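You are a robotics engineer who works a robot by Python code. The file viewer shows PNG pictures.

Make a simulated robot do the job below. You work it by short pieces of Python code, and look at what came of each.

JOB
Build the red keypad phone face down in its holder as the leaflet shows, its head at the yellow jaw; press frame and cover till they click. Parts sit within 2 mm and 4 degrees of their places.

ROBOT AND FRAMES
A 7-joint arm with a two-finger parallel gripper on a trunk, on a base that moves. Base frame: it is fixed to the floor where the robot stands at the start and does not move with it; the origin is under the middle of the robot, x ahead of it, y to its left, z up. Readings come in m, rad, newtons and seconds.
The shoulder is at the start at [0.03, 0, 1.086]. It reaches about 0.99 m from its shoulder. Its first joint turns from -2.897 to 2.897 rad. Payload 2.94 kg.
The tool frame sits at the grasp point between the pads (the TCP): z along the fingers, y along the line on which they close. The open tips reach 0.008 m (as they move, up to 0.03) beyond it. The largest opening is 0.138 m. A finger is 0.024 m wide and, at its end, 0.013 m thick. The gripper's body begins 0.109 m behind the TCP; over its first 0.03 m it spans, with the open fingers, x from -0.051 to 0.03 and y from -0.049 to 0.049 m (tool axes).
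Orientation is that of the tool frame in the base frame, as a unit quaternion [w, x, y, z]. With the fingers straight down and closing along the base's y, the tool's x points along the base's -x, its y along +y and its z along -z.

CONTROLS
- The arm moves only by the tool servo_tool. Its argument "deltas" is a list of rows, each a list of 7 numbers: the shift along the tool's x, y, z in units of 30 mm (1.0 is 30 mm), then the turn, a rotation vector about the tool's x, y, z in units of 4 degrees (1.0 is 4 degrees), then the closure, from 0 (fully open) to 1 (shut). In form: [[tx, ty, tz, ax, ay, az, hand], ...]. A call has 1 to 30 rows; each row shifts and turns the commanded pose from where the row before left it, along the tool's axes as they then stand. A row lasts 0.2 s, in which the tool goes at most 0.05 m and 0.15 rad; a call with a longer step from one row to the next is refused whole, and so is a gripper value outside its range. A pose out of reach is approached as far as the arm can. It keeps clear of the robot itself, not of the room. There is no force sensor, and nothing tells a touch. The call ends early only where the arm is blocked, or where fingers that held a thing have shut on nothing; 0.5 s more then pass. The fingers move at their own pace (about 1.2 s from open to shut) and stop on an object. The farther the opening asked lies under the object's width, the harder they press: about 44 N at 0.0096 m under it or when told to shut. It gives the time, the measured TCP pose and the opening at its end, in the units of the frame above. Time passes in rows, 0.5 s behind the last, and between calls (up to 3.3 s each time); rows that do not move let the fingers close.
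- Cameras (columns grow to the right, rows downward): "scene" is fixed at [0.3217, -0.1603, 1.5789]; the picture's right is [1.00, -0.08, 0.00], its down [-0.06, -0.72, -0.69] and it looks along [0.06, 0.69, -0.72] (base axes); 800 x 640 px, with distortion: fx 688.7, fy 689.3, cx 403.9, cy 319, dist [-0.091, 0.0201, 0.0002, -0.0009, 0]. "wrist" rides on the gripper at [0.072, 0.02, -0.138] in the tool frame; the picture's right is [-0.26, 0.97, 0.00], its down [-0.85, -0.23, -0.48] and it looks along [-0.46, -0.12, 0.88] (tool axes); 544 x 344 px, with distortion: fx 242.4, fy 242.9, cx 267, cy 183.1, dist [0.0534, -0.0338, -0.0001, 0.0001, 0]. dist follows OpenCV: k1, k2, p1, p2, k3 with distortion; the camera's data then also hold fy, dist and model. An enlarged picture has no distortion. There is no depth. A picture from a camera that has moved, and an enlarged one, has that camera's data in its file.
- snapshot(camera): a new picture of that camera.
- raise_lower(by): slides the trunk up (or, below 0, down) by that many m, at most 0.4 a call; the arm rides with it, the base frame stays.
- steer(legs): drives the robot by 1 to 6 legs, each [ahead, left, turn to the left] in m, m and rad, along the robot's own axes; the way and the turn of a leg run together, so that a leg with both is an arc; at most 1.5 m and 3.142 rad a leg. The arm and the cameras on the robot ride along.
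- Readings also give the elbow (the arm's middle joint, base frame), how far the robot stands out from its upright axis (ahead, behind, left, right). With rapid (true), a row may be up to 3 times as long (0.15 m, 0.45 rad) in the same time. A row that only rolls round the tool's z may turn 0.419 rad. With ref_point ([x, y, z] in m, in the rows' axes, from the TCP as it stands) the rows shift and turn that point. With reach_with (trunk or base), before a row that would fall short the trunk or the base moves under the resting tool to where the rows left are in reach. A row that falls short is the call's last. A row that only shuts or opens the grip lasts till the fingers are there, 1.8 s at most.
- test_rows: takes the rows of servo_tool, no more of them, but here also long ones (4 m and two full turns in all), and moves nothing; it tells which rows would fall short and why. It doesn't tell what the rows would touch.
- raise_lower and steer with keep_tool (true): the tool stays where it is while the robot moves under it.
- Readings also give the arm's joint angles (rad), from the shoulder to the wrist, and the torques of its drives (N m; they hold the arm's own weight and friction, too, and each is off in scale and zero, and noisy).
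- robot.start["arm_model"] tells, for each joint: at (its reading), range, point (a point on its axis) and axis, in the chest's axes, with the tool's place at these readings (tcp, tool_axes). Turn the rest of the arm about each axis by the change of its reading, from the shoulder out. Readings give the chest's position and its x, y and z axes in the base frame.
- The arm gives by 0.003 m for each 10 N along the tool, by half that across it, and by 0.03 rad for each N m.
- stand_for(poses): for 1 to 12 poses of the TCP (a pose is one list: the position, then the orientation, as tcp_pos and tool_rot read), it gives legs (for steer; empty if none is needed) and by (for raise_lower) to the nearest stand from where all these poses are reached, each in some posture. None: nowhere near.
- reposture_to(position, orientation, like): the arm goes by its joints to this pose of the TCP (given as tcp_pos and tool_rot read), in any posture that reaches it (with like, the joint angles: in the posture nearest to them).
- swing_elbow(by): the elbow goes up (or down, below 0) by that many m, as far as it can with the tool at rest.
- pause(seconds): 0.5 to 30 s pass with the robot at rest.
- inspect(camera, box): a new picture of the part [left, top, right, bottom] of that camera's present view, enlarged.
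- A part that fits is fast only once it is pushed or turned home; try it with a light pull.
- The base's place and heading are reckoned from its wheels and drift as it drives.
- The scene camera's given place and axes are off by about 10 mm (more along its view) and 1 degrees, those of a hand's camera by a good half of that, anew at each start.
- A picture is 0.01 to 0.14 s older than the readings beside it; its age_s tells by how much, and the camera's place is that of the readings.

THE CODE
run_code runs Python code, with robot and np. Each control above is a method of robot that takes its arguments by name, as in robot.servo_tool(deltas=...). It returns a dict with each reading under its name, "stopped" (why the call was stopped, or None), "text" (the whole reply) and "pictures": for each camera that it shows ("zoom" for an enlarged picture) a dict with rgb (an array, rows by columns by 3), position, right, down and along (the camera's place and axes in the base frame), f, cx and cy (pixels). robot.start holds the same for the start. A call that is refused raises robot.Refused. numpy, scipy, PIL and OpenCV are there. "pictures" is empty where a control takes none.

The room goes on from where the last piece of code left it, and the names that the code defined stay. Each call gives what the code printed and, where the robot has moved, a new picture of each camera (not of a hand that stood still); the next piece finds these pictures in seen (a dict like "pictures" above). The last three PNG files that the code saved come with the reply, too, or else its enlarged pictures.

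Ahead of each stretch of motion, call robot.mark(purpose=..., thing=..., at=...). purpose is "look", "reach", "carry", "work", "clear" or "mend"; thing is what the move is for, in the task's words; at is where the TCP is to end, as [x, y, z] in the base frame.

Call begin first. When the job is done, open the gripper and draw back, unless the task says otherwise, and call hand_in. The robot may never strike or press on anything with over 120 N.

Request:
begin()

```text
The code runs in /workdir/runs/start0.
time: 0.0
tcp_pos: [0.0829, 0.4235, 1.0698]
tool_rot: [0.0, 0.0, 1.0, 0.001]
gripper_width: 0.1381
joint angles: [-0.752, 0.209, 0.794, 1.789, -0.159, 1.21, 1.593]
joint torques: [0.1, -9.51, 0.88, -9.6, -0.03, -0.06, -0.06]
elbow: [0.0862, 0.084, 1.4341]
trunk travel left (down, up): [-0.307, 0.147]
robot x, y, heading: [-0.0026, -0.0023, 0.004]
stands out: [0.283, 0.283, 0.517, 0.283]
chest position: [0.0003, 0.0004, 1.0869]
chest axes: [[1.0, 0.0, 0.0], [0.0, 1.0, 0.0], [0.0, 0.0, 1.0]]
at 0 s; pictures: scene, wrist
```

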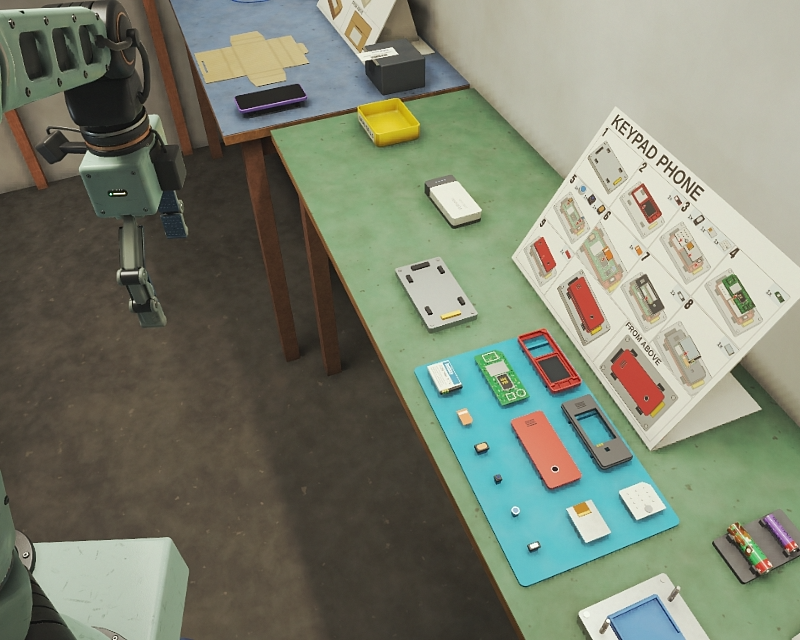

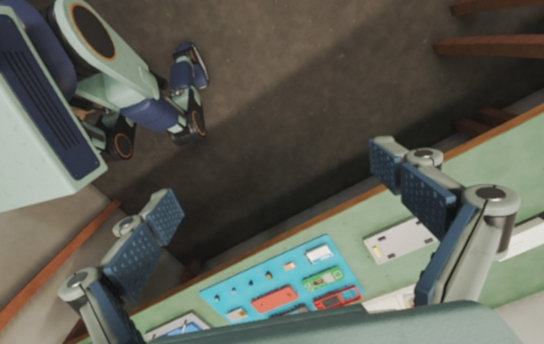

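```python
from PIL import Image
import json
def save(p,name):
    Image.fromarray(p['rgb']).save(name)
print(robot.start.keys())
print(robot.start['arm_model'])
def zoom(cam,box,name):
    r=robot.inspect(camera=cam,box=box)
    p=r['pictures']['zoom']; save(p,name); return p
z=zoom('scene',[505,100,800,460],'a.png')
print({k:v for k,v in z.items() if k!='rgb'}, z['rgb'].shape)
z=zoom('scene',[400,310,700,600],'b.png')
z=zoom('scene',[380,240,500,345],'c.png')
```

```text
dict_keys(['stopped', 'text', 'time', 'tcp_pos', 'tool_rot', 'gripper_width', 'joint angles', 'joint torques', 'elbow', 'trunk travel left (down, up)', 'robot x, y, heading', 'stands out', 'chest position', 'chest axes', 'pictures', 'arm_model'])
{'at': [-0.75276, 0.20961, 0.79447, 1.78861, -0.15952, 1.20916, 1.59296], 'range': [[-2.86234, 2.86234], [-1.46608, 2.05949], [-2.56563, 2.56563], [0.03491, 2.56563], [-2.86234, 2.86234], [-2.00713, 2.00713], [-3.00197, 3.00197]], 'point': [[0.03, 0.0, -0.14], [0.03, 0.0, 0.0], [0.0464, 0.0154, 0.1056], [0.0851, 0.0851, 0.3471], [0.088, 0.2019, 0.3391], [0.083, 0.4244, 0.2549], [0.083, 0.4244, 0.1849]], 'axis': [[0.0, 0.0, -1.0], [-0.6836, 0.7298, 0.0], [0.1519, 0.1423, 0.9781], [-0.9883, 0.0342, 0.1485], [-0.0208, 0.9351, -0.3538], [-0.9998, -0.0222, -0.0001], [0.0001, 0.0, -1.0]], 'slides': [False, False, False, False, False, False, False], 'tcp': [0.083, 0.4244, -0.0171], 'tool_axes': [[-1.0, -0.0001, -0.0001], [-0.0001, 1.0, 0.0], [0.0001, 0.0, -1.0]]}
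{'position': array([ 0.3217, -0.1603,  1.5789]), 'right': array([ 0.9966, -0.0822,  0.    ]), 'down': array([-0.0595, -0.721 , -0.6904]), 'along': array([ 0.0567,  0.688 , -0.7235]), 'f': 1179.7, 'cx': 71.5, 'cy': 390.2, 'age_s': 0.114} (640, 800, 3)
at 0 s; pictures: a.png, b.png, c.png
```

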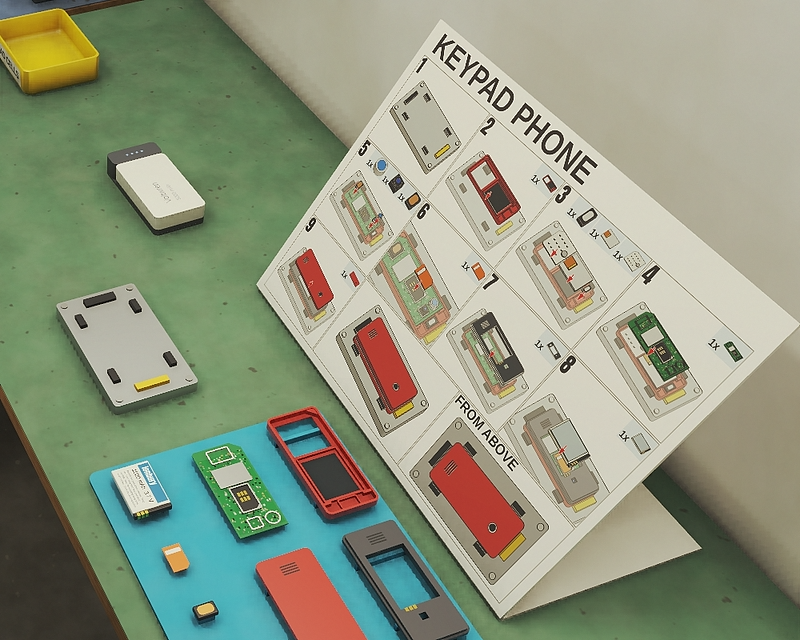

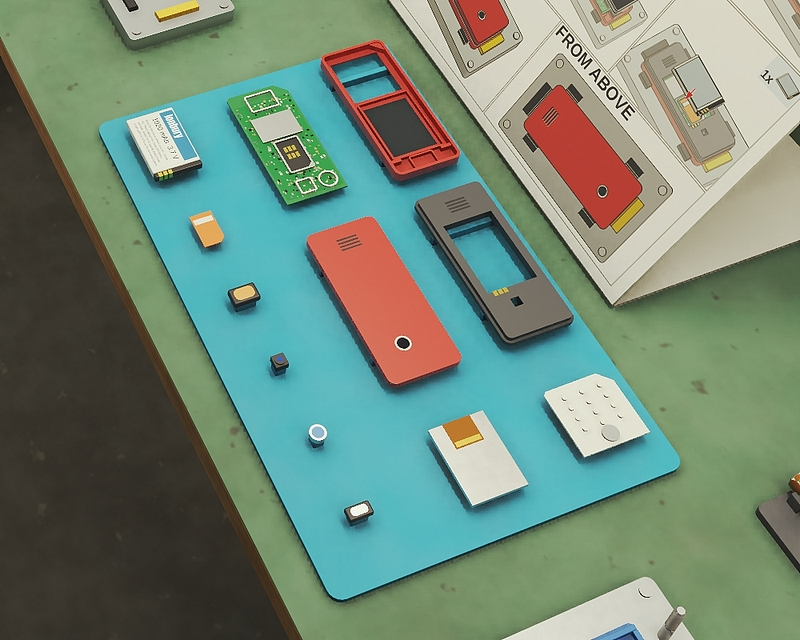

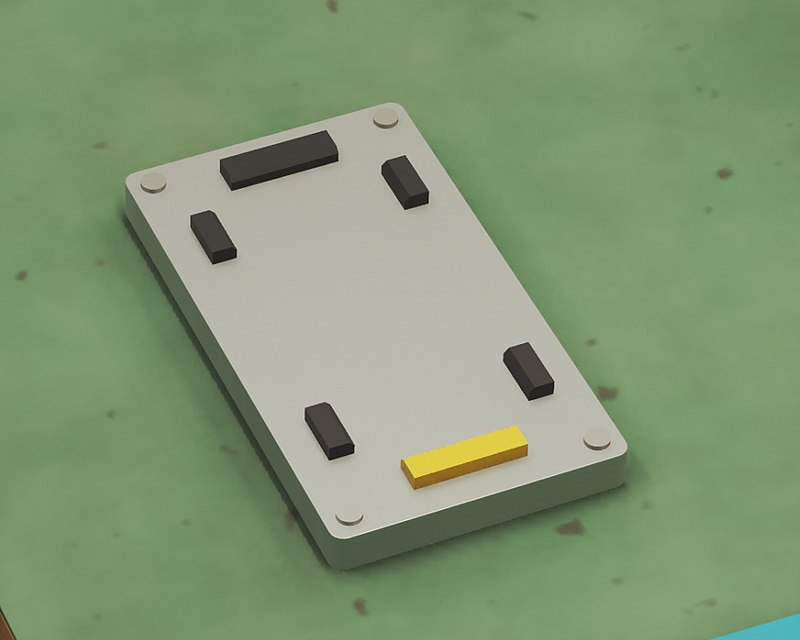

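```python
def zc(cam,cx,cy,w,name):
    h=w*(0.8 if cam=='scene' else 344/544)
    return zoom(cam,[cx-w/2,cy-h/2,cx+w/2,cy+h/2],name)
z=zc('scene',632,190,120,'a.png')
z=zc('scene',698,243,100,'b.png')
z=zc('scene',745,298,100,'c.png')
```

```text
at 0 s; pictures: a.png, b.png, c.png
```

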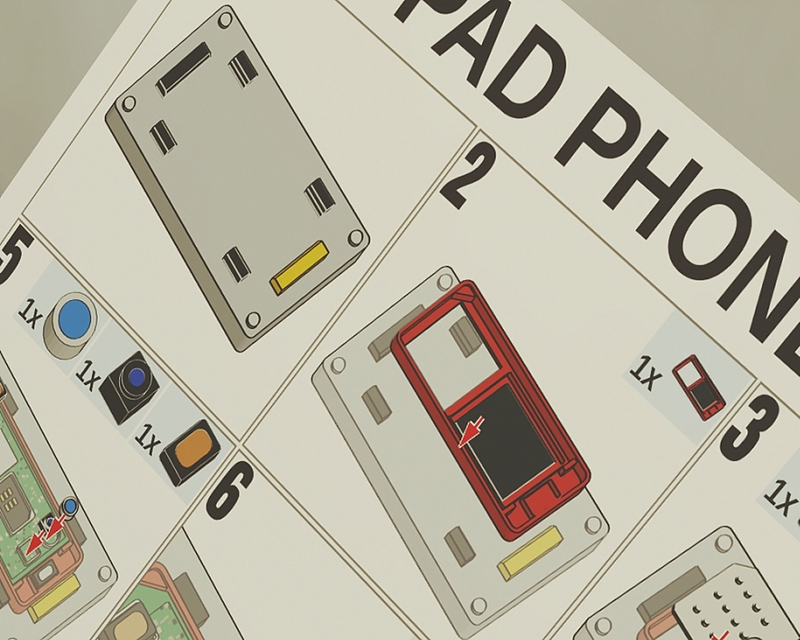

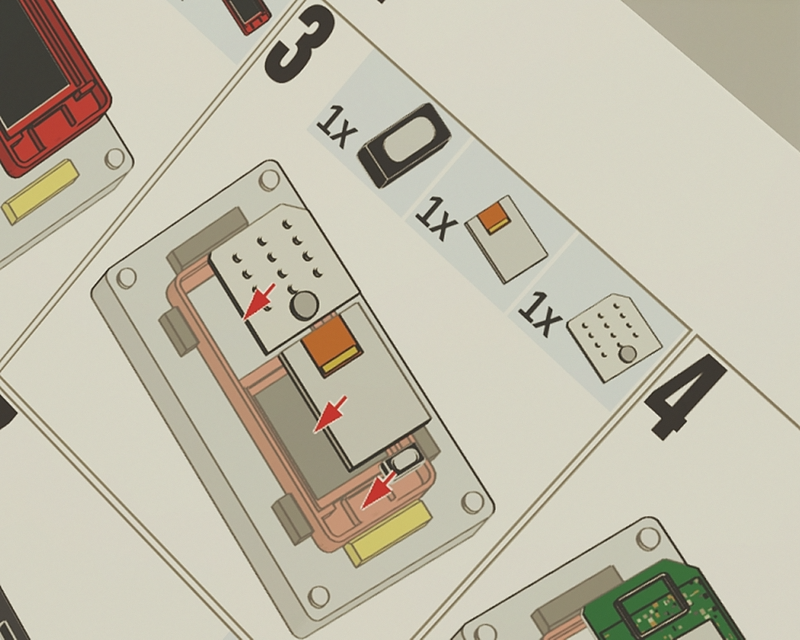

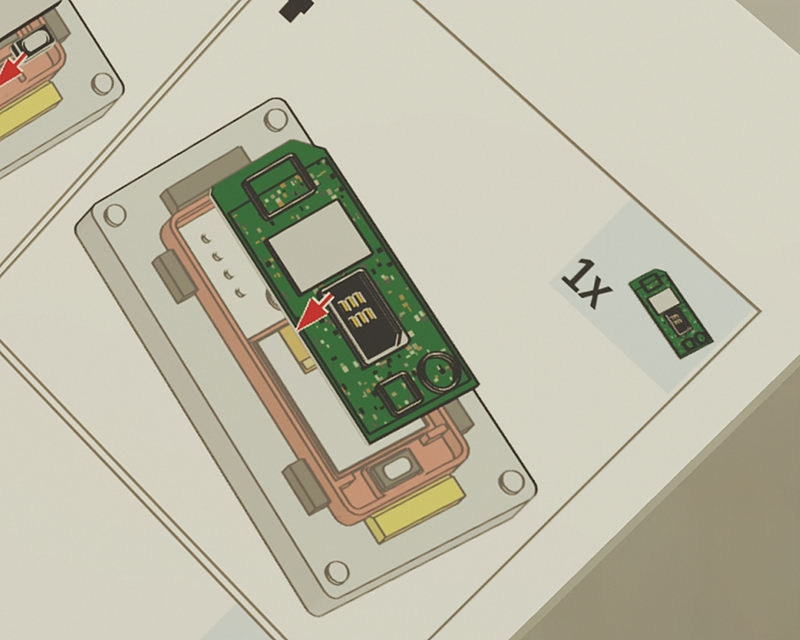

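```python
z=zc('scene',580,210,90,'a.png')
z=zc('scene',610,258,100,'b.png')
z=zc('scene',652,298,100,'c.png')
```

```text
at 0 s; pictures: a.png, b.png, c.png
```

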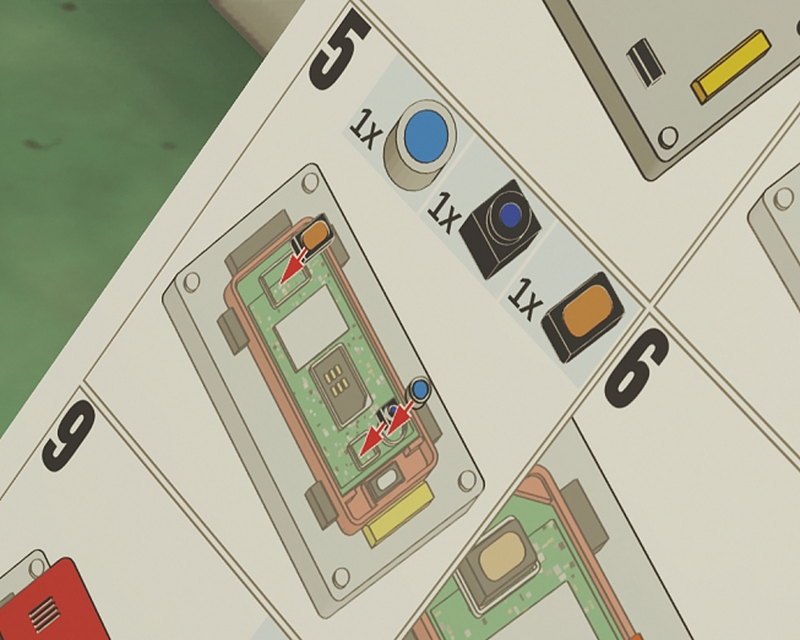

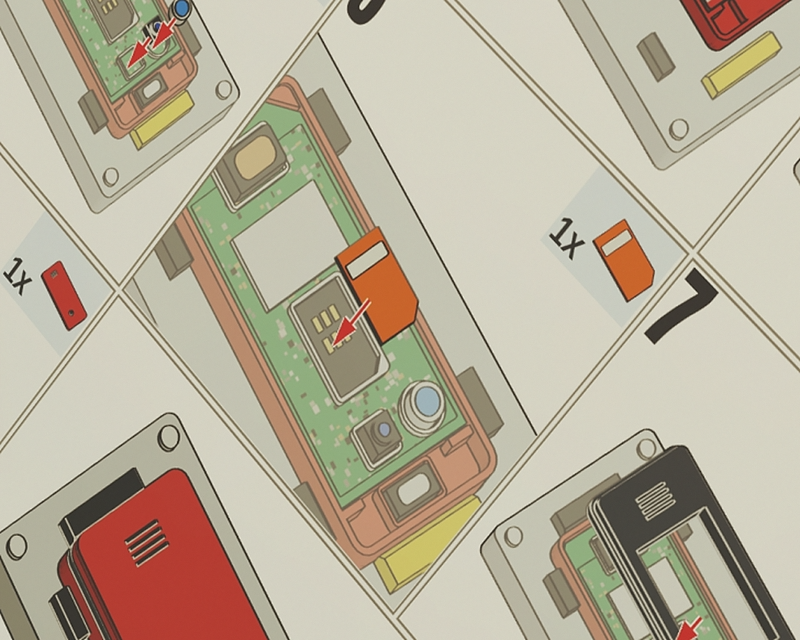

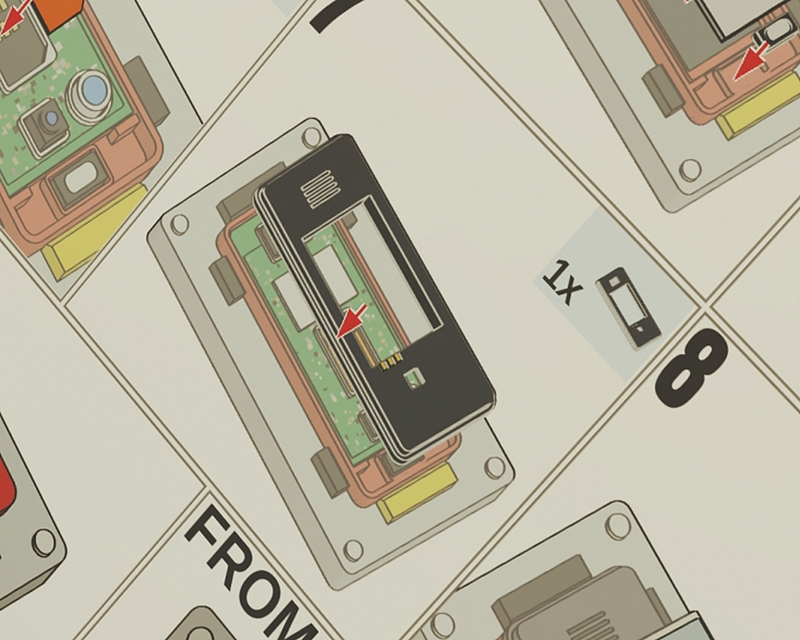

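```python
z=zc('scene',697,355,110,'a.png')
z=zc('scene',565,280,130,'b.png')
z=zc('scene',640,380,130,'c.png')
```

```text
at 0 s; pictures: a.png, b.png, c.png
```

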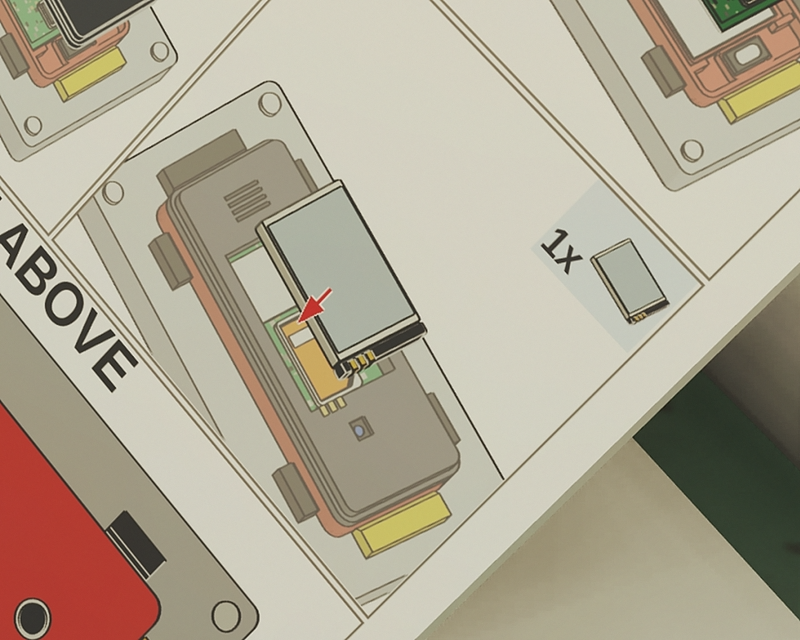

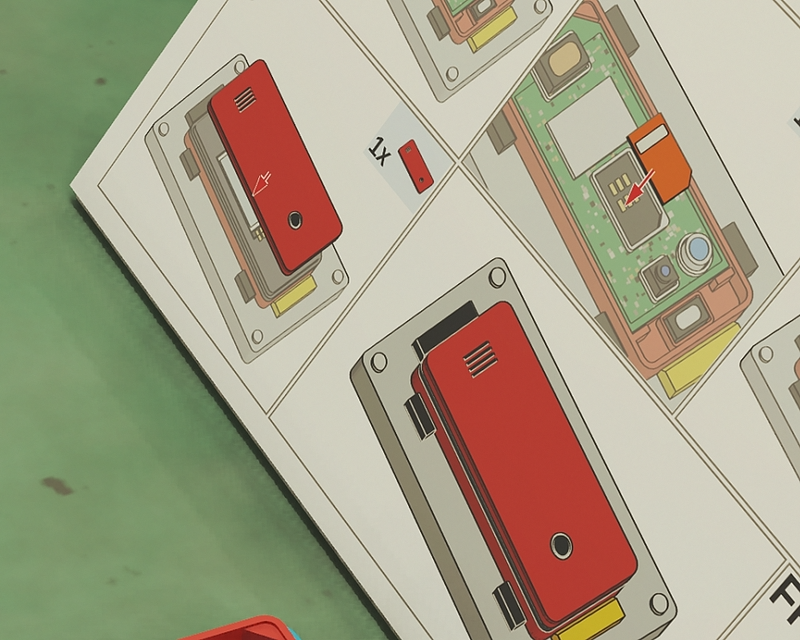

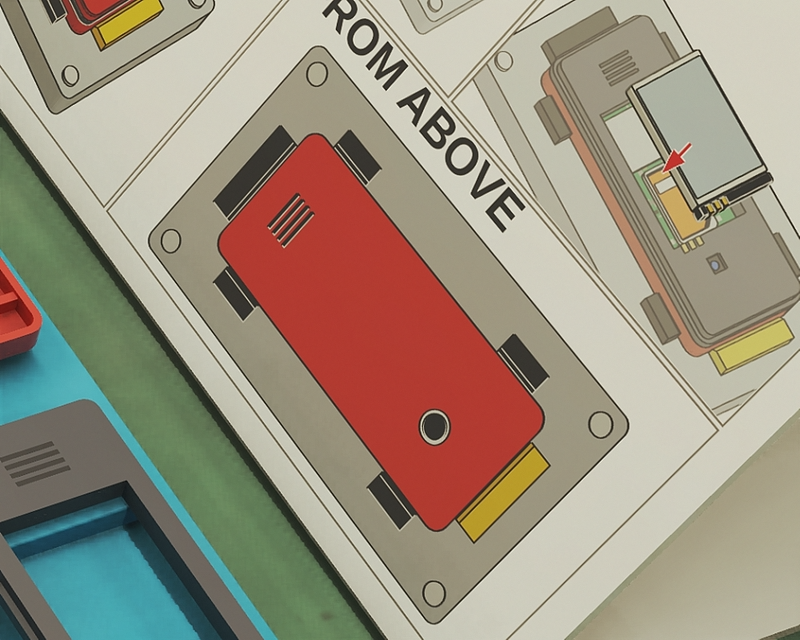

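```python
Z={}
Z['shell']=zc('scene',549,361,100,'a.png')
Z['board']=zc('scene',500,377,100,'b.png')
Z['batt']=zc('scene',455,395,100,'c.png')
```

```text
at 0 s; pictures: a.png, b.png, c.png
```

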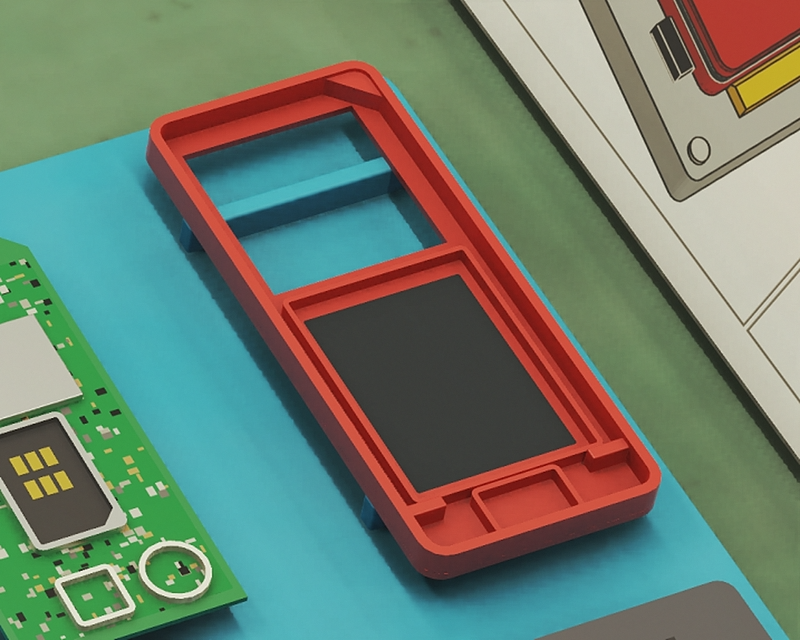

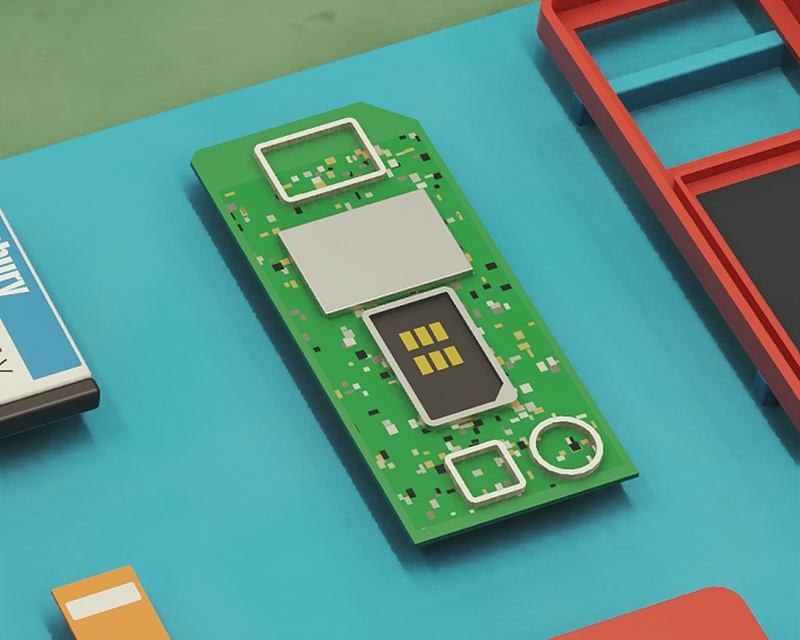

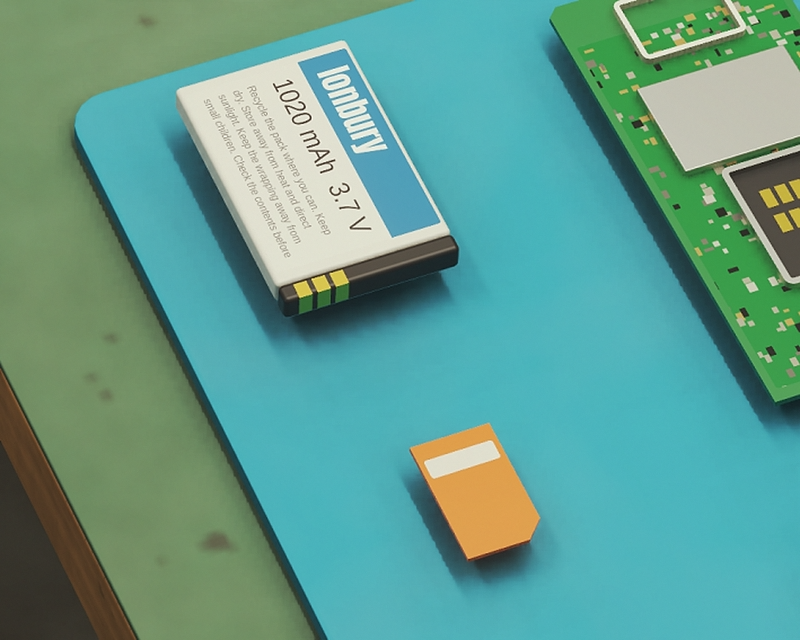

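```python
Z['small1']=zc('scene',490,462,80,'a.png')
Z['small2']=zc('scene',525,528,80,'b.png')
Z['disp']=zc('scene',615,510,120,'c.png')
```

```text
at 0 s; pictures: a.png, b.png, c.png
```

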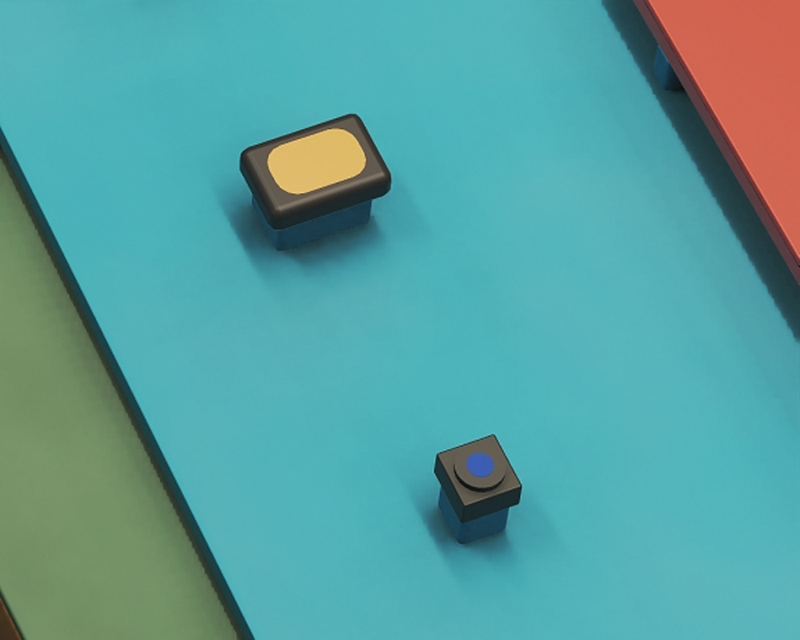

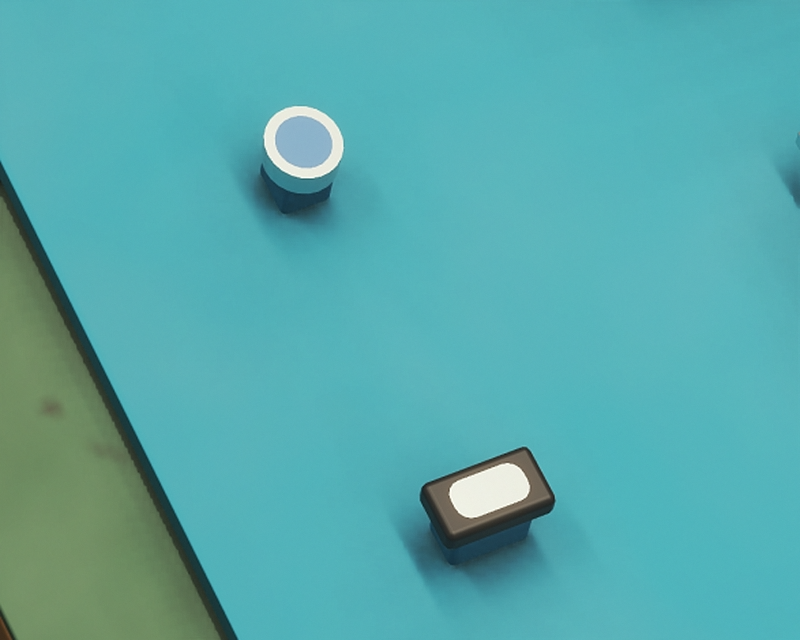

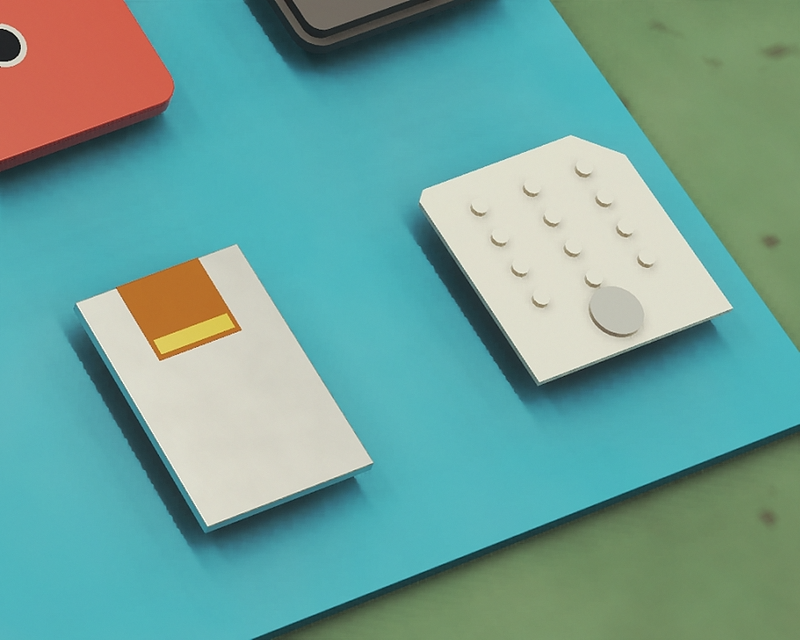

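```python
Z['frame']=zc('scene',597,433,110,'a.png')
Z['cover']=zc('scene',546,450,120,'b.png')
Z['holder']=zc('scene',436,293,110,'c.png')
```

```text
at 0 s; pictures: a.png, b.png, c.png
```

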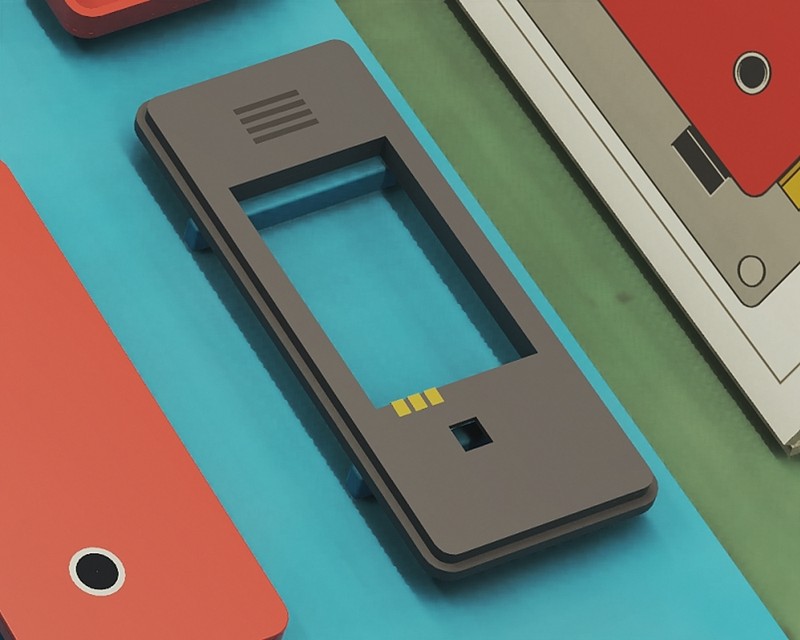

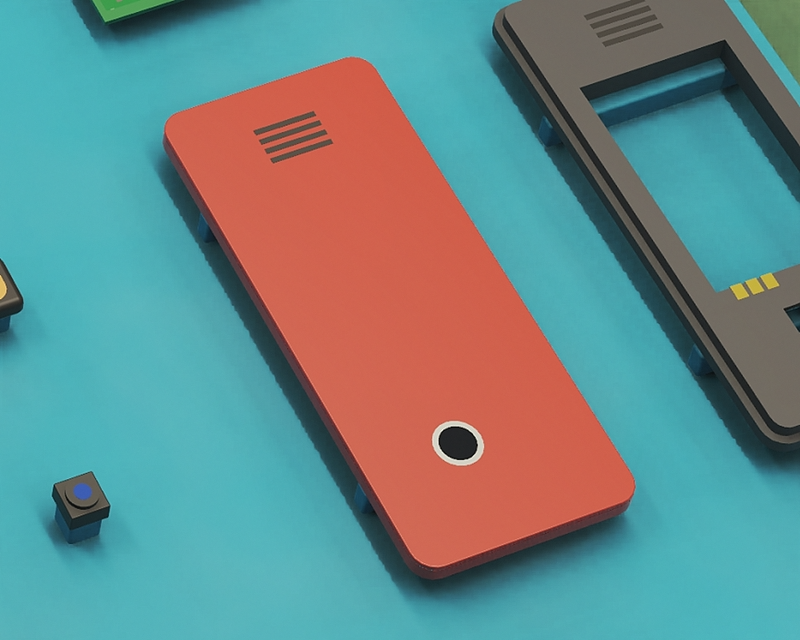

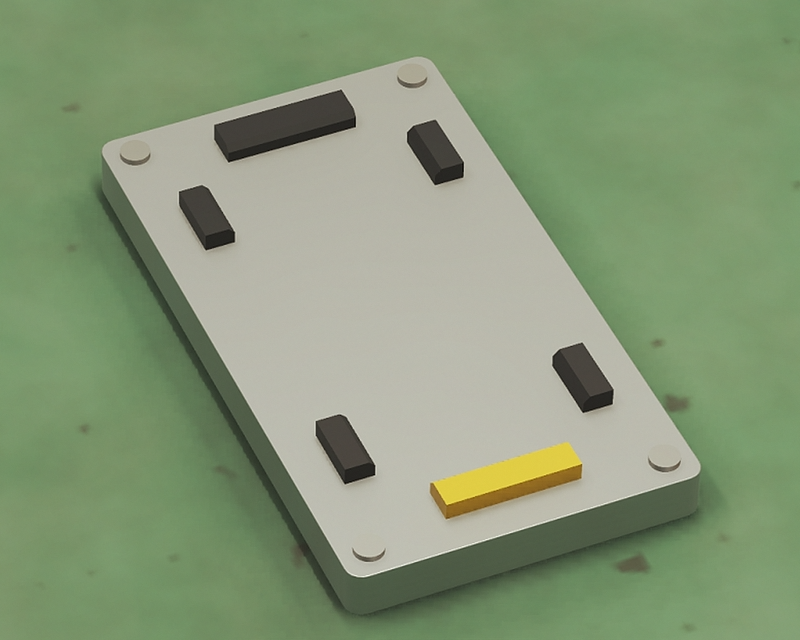

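```python
W0a=zc('wrist',300,280,130,'a.png')
W0b=zc('wrist',400,240,100,'b.png')
W0c=zc('wrist',240,295,100,'c.png')
for p in (W0a,): print({k:v for k,v in p.items() if k!='rgb'}, p['rgb'].shape)
s=robot.snapshot(camera='wrist'); print(s['text']); print({k:v for k,v in s['pictures']['wrist'].items() if k!='rgb'})
print({k:v for k,v in robot.start['pictures']['scene'].items() if k!='rgb'})
import time
```

```text
{'position': array([0.0093, 0.4447, 1.2087]), 'right': array([0.262 , 0.9651, 0.001 ]), 'down': array([ 0.849 , -0.231 ,  0.4754]), 'along': array([ 0.459 , -0.1237, -0.8798]), 'f': 1022.2, 'cx': 134.5, 'cy': -230.1, 'age_s': 0.138} (346, 544, 3)
taken
{'position': array([0.0093, 0.4447, 1.2087]), 'right': array([0.262 , 0.9651, 0.001 ]), 'down': array([ 0.849 , -0.231 ,  0.4754]), 'along': array([ 0.459 , -0.1237, -0.8798]), 'f': 242.4, 'cx': 267.0, 'cy': 183.1, 'fy': 242.9, 'dist': array([ 0.0534, -0.0338, -0.0001,  0.0001,  0.    ]), 'model': 'radial', 'age_s': 0.138}
{'position': array([ 0.3217, -0.1603,  1.5789]), 'right': array([ 0.9966, -0.0822,  0.    ]), 'down': array([-0.0595, -0.721 , -0.6904]), 'along': array([ 0.0567,  0.688 , -0.7235]), 'f': 688.7, 'cx': 403.9, 'cy': 319.0, 'fy': 689.3, 'dist': array([-0.091 ,  0.0201,  0.0002, -0.0009,  0.    ]), 'model': 'radial', 'age_s': 0.114}
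at 0 s; pictures: a.png, b.png, c.png
```

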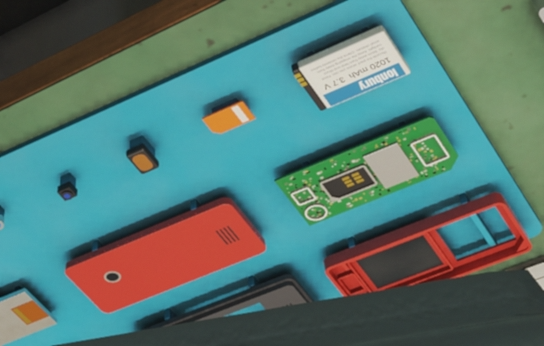

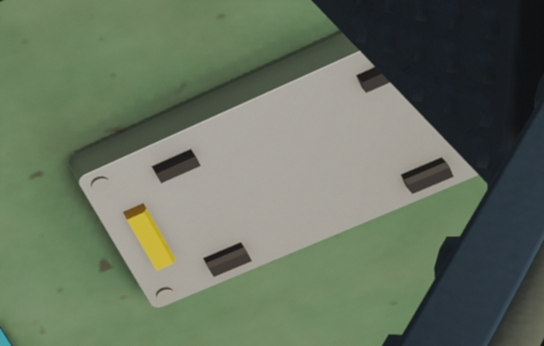

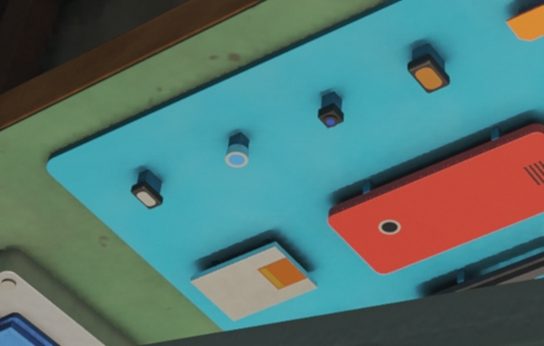

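```python
import cv2, pickle
from scipy.spatial.transform import Rotation as Ro
from scipy.optimize import least_squares
np.set_printoptions(precision=4,suppress=True,linewidth=150)
def camR(p):
    R=np.array([p['right'],p['down'],p['along']]).T
    U,_,Vt=np.linalg.svd(R); return U@Vt
def norm_xy(p,uv):
    uv=np.array(uv,float).reshape(-1,2)
    K=np.array([[p['f'],0,p['cx']],[0,p.get('fy',p['f']),p['cy']],[0,0,1]])
    if 'dist' in p:
        return cv2.undistortPointsIter(uv.reshape(-1,1,2),K,np.array(p['dist']),None,None,(3,50,1e-10)).reshape(-1,2)
    return (uv-[p['cx'],p['cy']])/p['f']
def ray0(p,uv):
    n=norm_xy(p,uv)[0]; d=camR(p)@np.array([n[0],n[1],1]); return np.array(p['position']),d/np.linalg.norm(d)
def tri(rays):
    A=np.zeros((3,3));b=np.zeros(3)
    for o,d in rays:
        M=np.eye(3)-np.outer(d,d);A+=M;b+=M@o
    X=np.linalg.solve(A,b)
    return X,[np.linalg.norm(np.cross(X-o,d)) for o,d in rays]
for n,a,b in [('coverlens',(Z['cover'],(458,443)),(W0c,(389,227))),('ear',(Z['small2'],(489,490)),(W0c,(146,197))),('motor',(Z['small2'],(304,142)),(W0c,(237,160))),('spk',(Z['small1'],(317,160)),(W0c,(429,77))),
  ('screwL',(Z['holder'],(369,549)),(W0b,(100,185))),('screwR',(Z['holder'],(665,457)),(W0b,(165,295))),('yellow',(Z['holder'],(507,473)),(W0b,(151,242)))]:
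    print(n,*tri([ray0(*a),ray0(*b)]))
```

```text
coverlens [0.5518 0.2858 0.8115] [np.float64(0.002659989588866751), np.float64(0.0026599895888667776)]
ear [0.5026 0.1849 0.8118] [np.float64(0.0034989404667485576), np.float64(0.0034989404667484874)]
motor [0.4897 0.2328 0.8112] [np.float64(0.003073617423263103), np.float64(0.0030736174232631657)]
spk [0.4632 0.3293 0.8094] [np.float64(0.003328709510792475), np.float64(0.003328709510792341)]
screwL [0.4239 0.5628 0.7997] [np.float64(0.002196646730997281), np.float64(0.0021966467309970615)]
screwR [0.4911 0.5842 0.8007] [np.float64(0.0018218648412579625), np.float64(0.0018218648412579904)]
yellow [0.4557 0.5792 0.8037] [np.float64(0.0018863305210016286), np.float64(0.001886330521001791)]
at 0 s; pictures: none, as the robot has not moved
```

```python
S0=robot.start['pictures']['scene']
def onz0(p,uv,z):
    o,d=ray0(p,uv); return o+d*(z-o[2])/d[2]
for n,uv in [('edge far',(272,131)),('edge mid',(400,390)),('edge near',(524,636)),('leaf bl',(513,259)),('leaf br',(652,451)),('mat1',(415,368)),('mat2',(523,587)),('mat3',(681,522)),('holder',(436,292))]:
    print(n,onz0(S0,uv,0.792))
for n,uv in [('shell',(549,360)),('keypad',(642,501)),('ear',(534,546)),('frame',(597,431))]:
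    print(n,onz0(S0,uv,0.81))
for n,uv in [('leg',(333,374)),('leg2',(292,360))]: print(n,onz0(S0,uv,0))
def Rtool(yaw):
    # tool x heading = yaw (rad), fingers down
    x=np.array([np.cos(yaw),np.sin(yaw),0]);z=np.array([0,0,-1.]);return np.array([x,np.cross(z,x),z]).T
def q_of(R):
    q=Ro.from_matrix(R).as_quat(); return [q[3],q[0],q[1],q[2]]
def R_of(q): return Ro.from_quat([q[1],q[2],q[3],q[0]]).as_matrix()
q=q_of(Rtool(np.radians(106)))
poses=[[0.44,0.64,0.83]+q,[0.44,0.64,0.92]+q,[0.5,0.185,0.83]+q,[0.66,0.23,0.83]+q,[0.58,0.46,0.83]+q,[0.66,0.23,0.92]+q]
print(robot.stand_for(poses=[[float(x) for x in p] for p in poses])['text'])
```

```text
edge far [0.1453 1.1714 0.792 ]
edge mid [0.3662 0.4479 0.792 ]
edge near [0.4769 0.0908 0.792 ]
leaf bl [0.5832 0.7153 0.792 ]
leaf br [0.6979 0.3146 0.792 ]
mat1 [0.3915 0.4869 0.792 ]
mat2 [0.4865 0.1466 0.792 ]
mat3 [0.7014 0.2087 0.792 ]
holder [0.4409 0.6447 0.792 ]
shell [0.5873 0.4707 0.81  ]
keypad [0.653  0.2333 0.81  ]
ear [0.5053 0.1877 0.81  ]
frame [0.6243 0.3418 0.81  ]
leg [0.2188 1.1353 0.    ]
leg2 [0.0964 1.1993 0.    ]
legs: [[0.15, 0.15, 0.0]]
by: 0.0
at 0 s; pictures: scene, wrist
```

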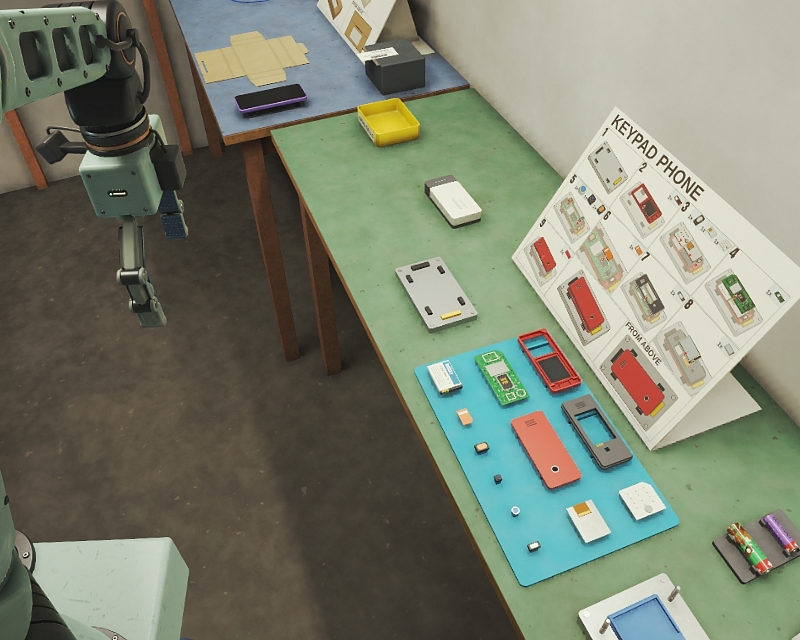

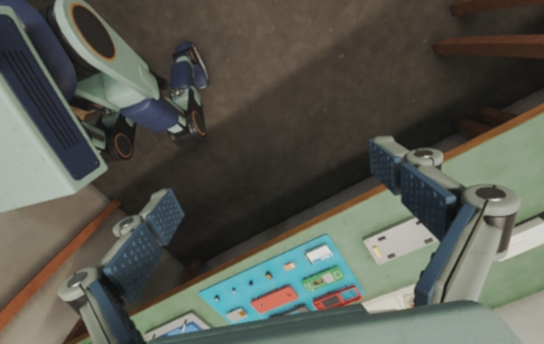

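```python
G0s=zc('scene',155,255,200,'a.png')
G0l=zc('wrist',150,235,160,'b.png')
G0r=zc('wrist',410,185,160,'c.png')
```

```text
at 0 s; pictures: a.png, b.png, c.png
```

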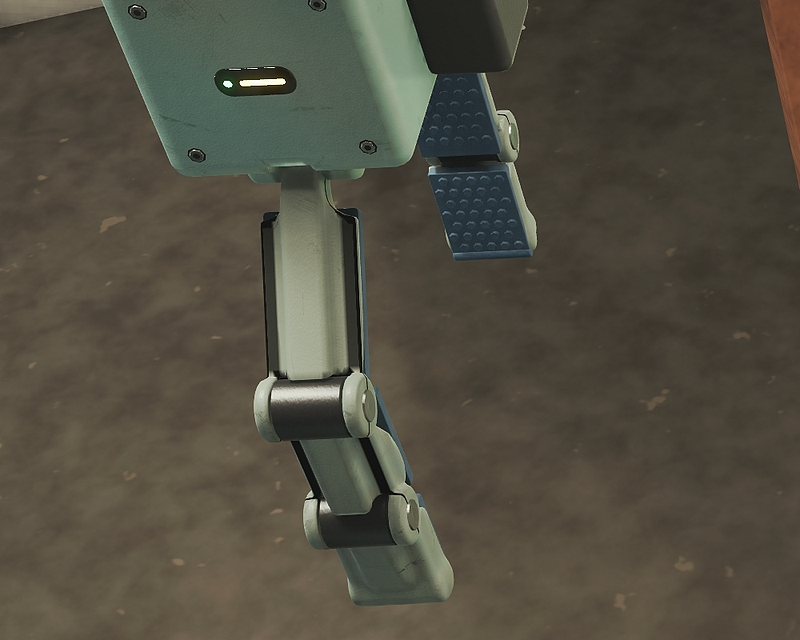

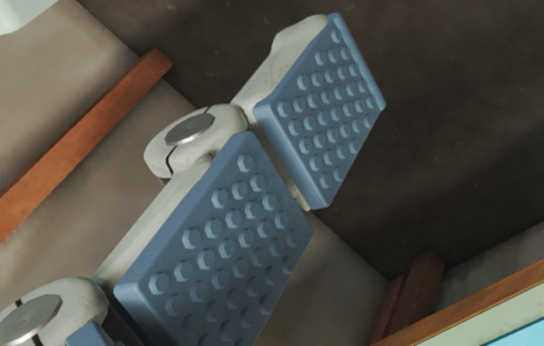

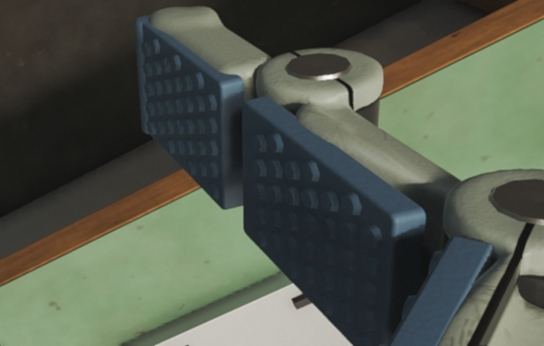

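```python
for d in ([0.02,0.27],):
    pp=[[float(x) for x in [p[0]-d[0],p[1]-d[1]]+p[2:]] for p in poses]
    print(robot.stand_for(poses=pp)['text'])
robot.mark(purpose='reach',thing='red front shell',at=[0.103,0.694,1.07])
r=robot.steer(legs=[[0.02,0.27,0.0]])
print(r['text'])
```

```text
legs: [[0.075, 0.0, 0.0]]
by: 0.0
time: 3.0
tcp_pos: [0.101, 0.6907, 1.0707]
tool_rot: [0.0, -0.001, 1.0, 0.001]
gripper_width: 0.1381
joint angles: [-0.752, 0.209, 0.794, 1.789, -0.161, 1.21, 1.593]
joint torques: [0.67, -9.89, 1.04, -9.24, 0.07, -0.17, -0.08]
elbow: [0.1058, 0.3517, 1.4328]
trunk travel left (down, up): [-0.307, 0.147]
robot x, y, heading: [0.0184, 0.2658, 0.004]
stands out: [0.283, 0.283, 0.517, 0.283]
chest position: [0.0189, 0.265, 1.086]
chest axes: [[1.0, 0.001, 0.0], [-0.001, 1.0, 0.0002], [0.0, -0.0002, 1.0]]
at 3 s; pictures: scene, wrist
```

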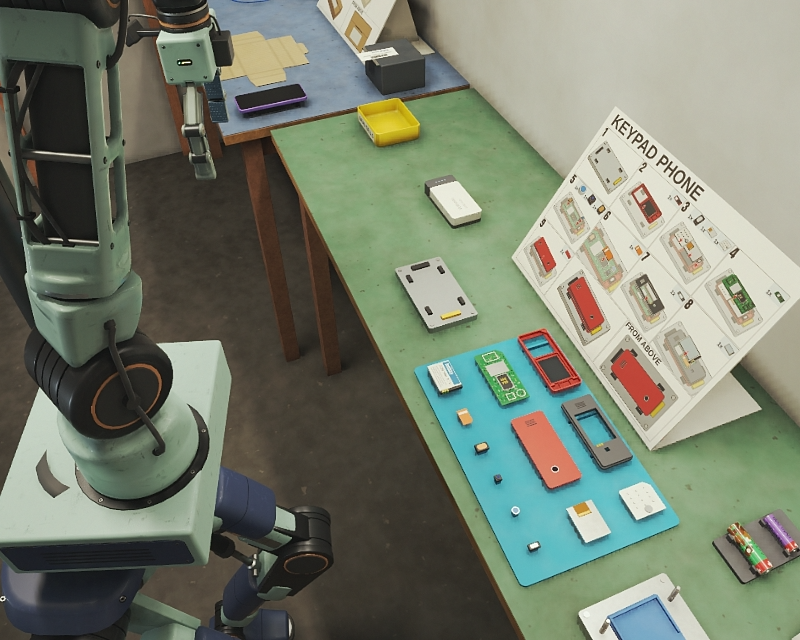

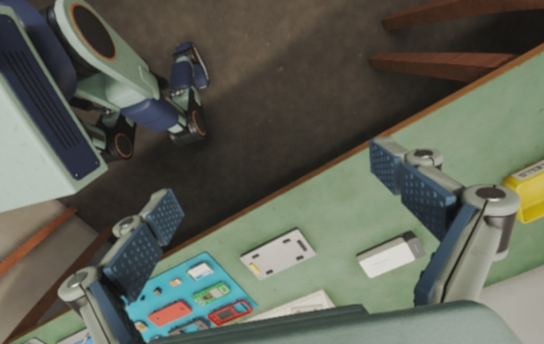

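```python
last=r
CMD={'p':np.array([0.1015,0.6905,1.0700]),'R':Rtool(np.pi),'g':0.0}
def rows_from(seq,p0=None,R0=None):
    p0=CMD['p'] if p0 is None else p0; R0=CMD['R'] if R0 is None else R0
    rows=[]
    for p,R,g in seq:
        d=R0.T@(p-p0)/0.03; a=Ro.from_matrix(R0.T@R).as_rotvec()/np.radians(4)
        rows.append([float(x) for x in (*d,*a,g)]); p0,R0=p,R
    return rows
R106=Rtool(np.radians(106))
for n,p in [('keypad',[0.653,0.233,0.835]),('keypad up',[0.655,0.233,0.90]),('frame',[0.625,0.342,0.83]),('shell',[0.587,0.47,0.83]),('shell up',[0.587,0.47,0.92]),('holder',[0.44,0.63,0.83])]:
    print(n,robot.test_rows(deltas=rows_from([(np.array([0.4,0.62,0.98]),R106,0),(np.array(p),R106,0)]))['text'], robot.stand_for(poses=[p+[float(x) for x in q]])['text'])
```

```text
keypad every row is in reach legs: [[0.075, 0.0, 0.0]]
by: 0.0
keypad up every row is in reach legs: [[0.075, 0.0, 0.0]]
by: 0.0
frame every row is in reach legs: [[0.075, 0.0, 0.0]]
by: 0.0
shell every row is in reach legs: []
by: 0.0
shell up every row is in reach legs: [[0.0, 0.075, 0.0]]
by: 0.0
holder every row is in reach legs: []
by: 0.0
at 3 s; pictures: scene, wrist
```

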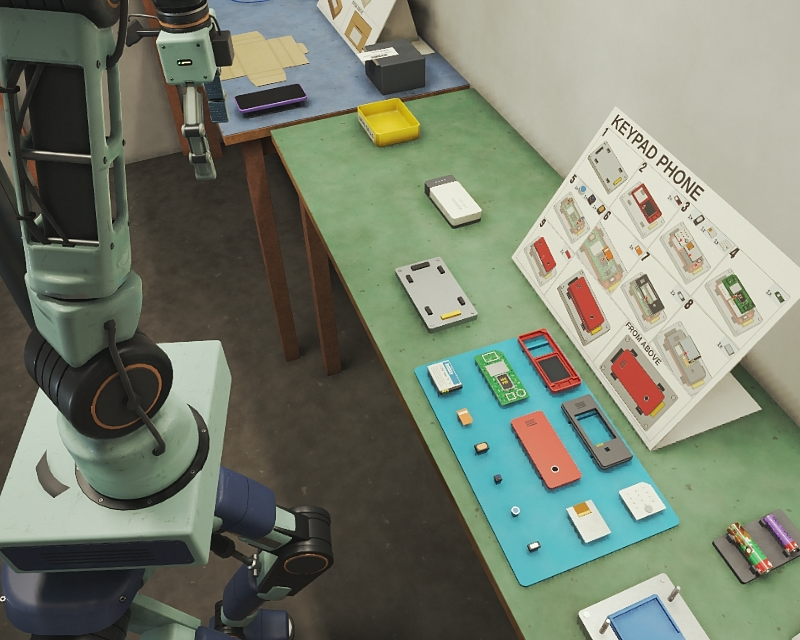

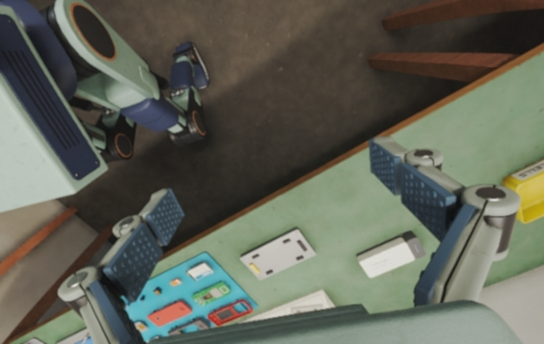

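```python
lib=r'''
import numpy as np, cv2, pickle, time
from PIL import Image
from scipy.spatial.transform import Rotation as Ro
from scipy.optimize import least_squares
from scipy.ndimage import map_coordinates, gaussian_filter1d
INTR={'scene':dict(K=np.array([[688.7,0,403.9],[0,689.3,319.],[0,0,1]]),d=np.array([-0.091,0.0201,0.0002,-0.0009,0]),W=800,H=640),
      'wrist':dict(K=np.array([[242.4,0,267.],[0,242.9,183.1],[0,0,1]]),d=np.array([0.0534,-0.0338,-0.0001,0.0001,0]),W=544,H=344)}
def n2raw(cam,n):
    n=np.atleast_2d(n);I=INTR[cam]
    return cv2.projectPoints(np.c_[n,np.ones(len(n))],np.zeros(3),np.zeros(3),I['K'],I['d'])[0].reshape(-1,2)
def tiles(cam,box,zf=6):
    I=INTR[cam];w=I['W']/zf;h=I['H']/zf
    l,t,r,b=box;l=max(l,0);t=max(t,0);r=min(r,I['W']);b=min(b,I['H'])
    def cs(a,b,w,M):
        if b-a<=w: return [float(np.clip((a+b)/2,w/2,M-w/2))]
        n=int(np.ceil((b-a-w)/(w*0.85)))+1
        return np.linspace(a+w/2,b-w/2,n)
    out=[]
    for cy in cs(t,b,h,I['H']):
        for cx in cs(l,r,w,I['W']):
            bx=[float(max(0,cx-w/2)),float(max(0,cy-h/2)),float(min(I['W'],cx+w/2)),float(min(I['H'],cy+h/2))]
            p=robot.inspect(camera=cam,box=bx)['pictures']['zoom']
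            out.append(p)
    return out
def best_tile(T,n):
    m=[]
    for p in T:
        H,W=p['rgb'].shape[:2];u=n[...,0]*p['f']+p['cx'];v=n[...,1]*p['f']+p['cy']
        m.append(np.minimum(np.minimum(u,W-1-u),np.minimum(v,H-1-v)))
    m=np.array(m);return m.argmax(0),m.max(0)
def render(T,n):
    k,m=best_tile(T,n);out=np.zeros(n.shape[:2]+(3,),np.uint8)
    for i,p in enumerate(T):
        s=(k==i)&(m>=0)
        if not s.any(): continue
        im=cv2.remap(p['rgb'],(n[...,0]*p['f']+p['cx']).astype(np.float32),(n[...,1]*p['f']+p['cy']).astype(np.float32),cv2.INTER_CUBIC,borderMode=cv2.BORDER_REPLICATE)
        out[s]=im[s]
    return out
'''
open('lib1.py','w').write(lib); exec(lib)
t=time.time()
T0=tiles('scene',[390,250,680,560]); print(len(T0),time.time()-t,[ (p['f'],p['rgb'].shape) for p in T0])
# pixel-centre convention check: one feature at different zooms
def blob_center(p,n0,rad):
    u,v=n0*p['f']+[p['cx'],p['cy']];r=int(rad*p['f'])
    x0,y0=int(round(u))-r,int(round(v))-r
    im=p['rgb'][y0:y0+2*r+1,x0:x0+2*r+1].astype(float)
    w=np.clip(120-im[...,0],0,70); yy,xx=np.mgrid[:w.shape[0],:w.shape[1]]
    return (np.array([(w*xx).sum()/w.sum()+x0,(w*yy).sum()/w.sum()+y0])-[p['cx'],p['cy']])/p['f']
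n0=norm_xy(Z['cover'],(458,443))[0]
for w in (400,266,200,133.3,133.3,100):
  for off in (0,17.3):
    p=robot.inspect(camera='scene',box=[555+off-w/2,468+off-w*.4,555+off+w/2,468+off+w*.4])['pictures']['zoom']
    print(w,p['f'],blob_center(p,n0,0.006)*4500)
Image.fromarray(T0[0]['rgb']).resize((200,160)).save('a.png')
```

```text
12 14.66208267211914 [(4115.6, (640, 800, 3)), (4076.7, (640, 800, 3)), (4013.6, (640, 800, 3)), (4113.0, (640, 800, 3)), (4069.0, (640, 800, 3)), (4001.2, (640, 800, 3)), (4083.8, (640, 800, 3)), (4048.7, (640, 800, 3)), (3976.6, (640, 800, 3)), (4023.5, (640, 800, 3)), (3983.4, (640, 800, 3)), (3937.9, (640, 800, 3))]
400 1322.3 [995.6208 986.8173]
Traceback (most recent call last):
  File "code14", line 55, in <module>
    p=robot.inspect(camera='scene',box=[555+off-w/2,468+off-w*.4,555+off+w/2,468+off+w*.4])['pictures']['zoom']
      ~~~~~~~~~~~~~^^^^^^^^^^^^^^^^^^^^^^^^^^^^^^^^^^^^^^^^^^^^^^^^^^^^^^^^^^^^^^^^^^^^^^^^
Refused: 645.3 is not a number from 0 to 640
at 3 s; pictures: 058_zoom.png, 059_zoom.png, 060_zoom.png
```

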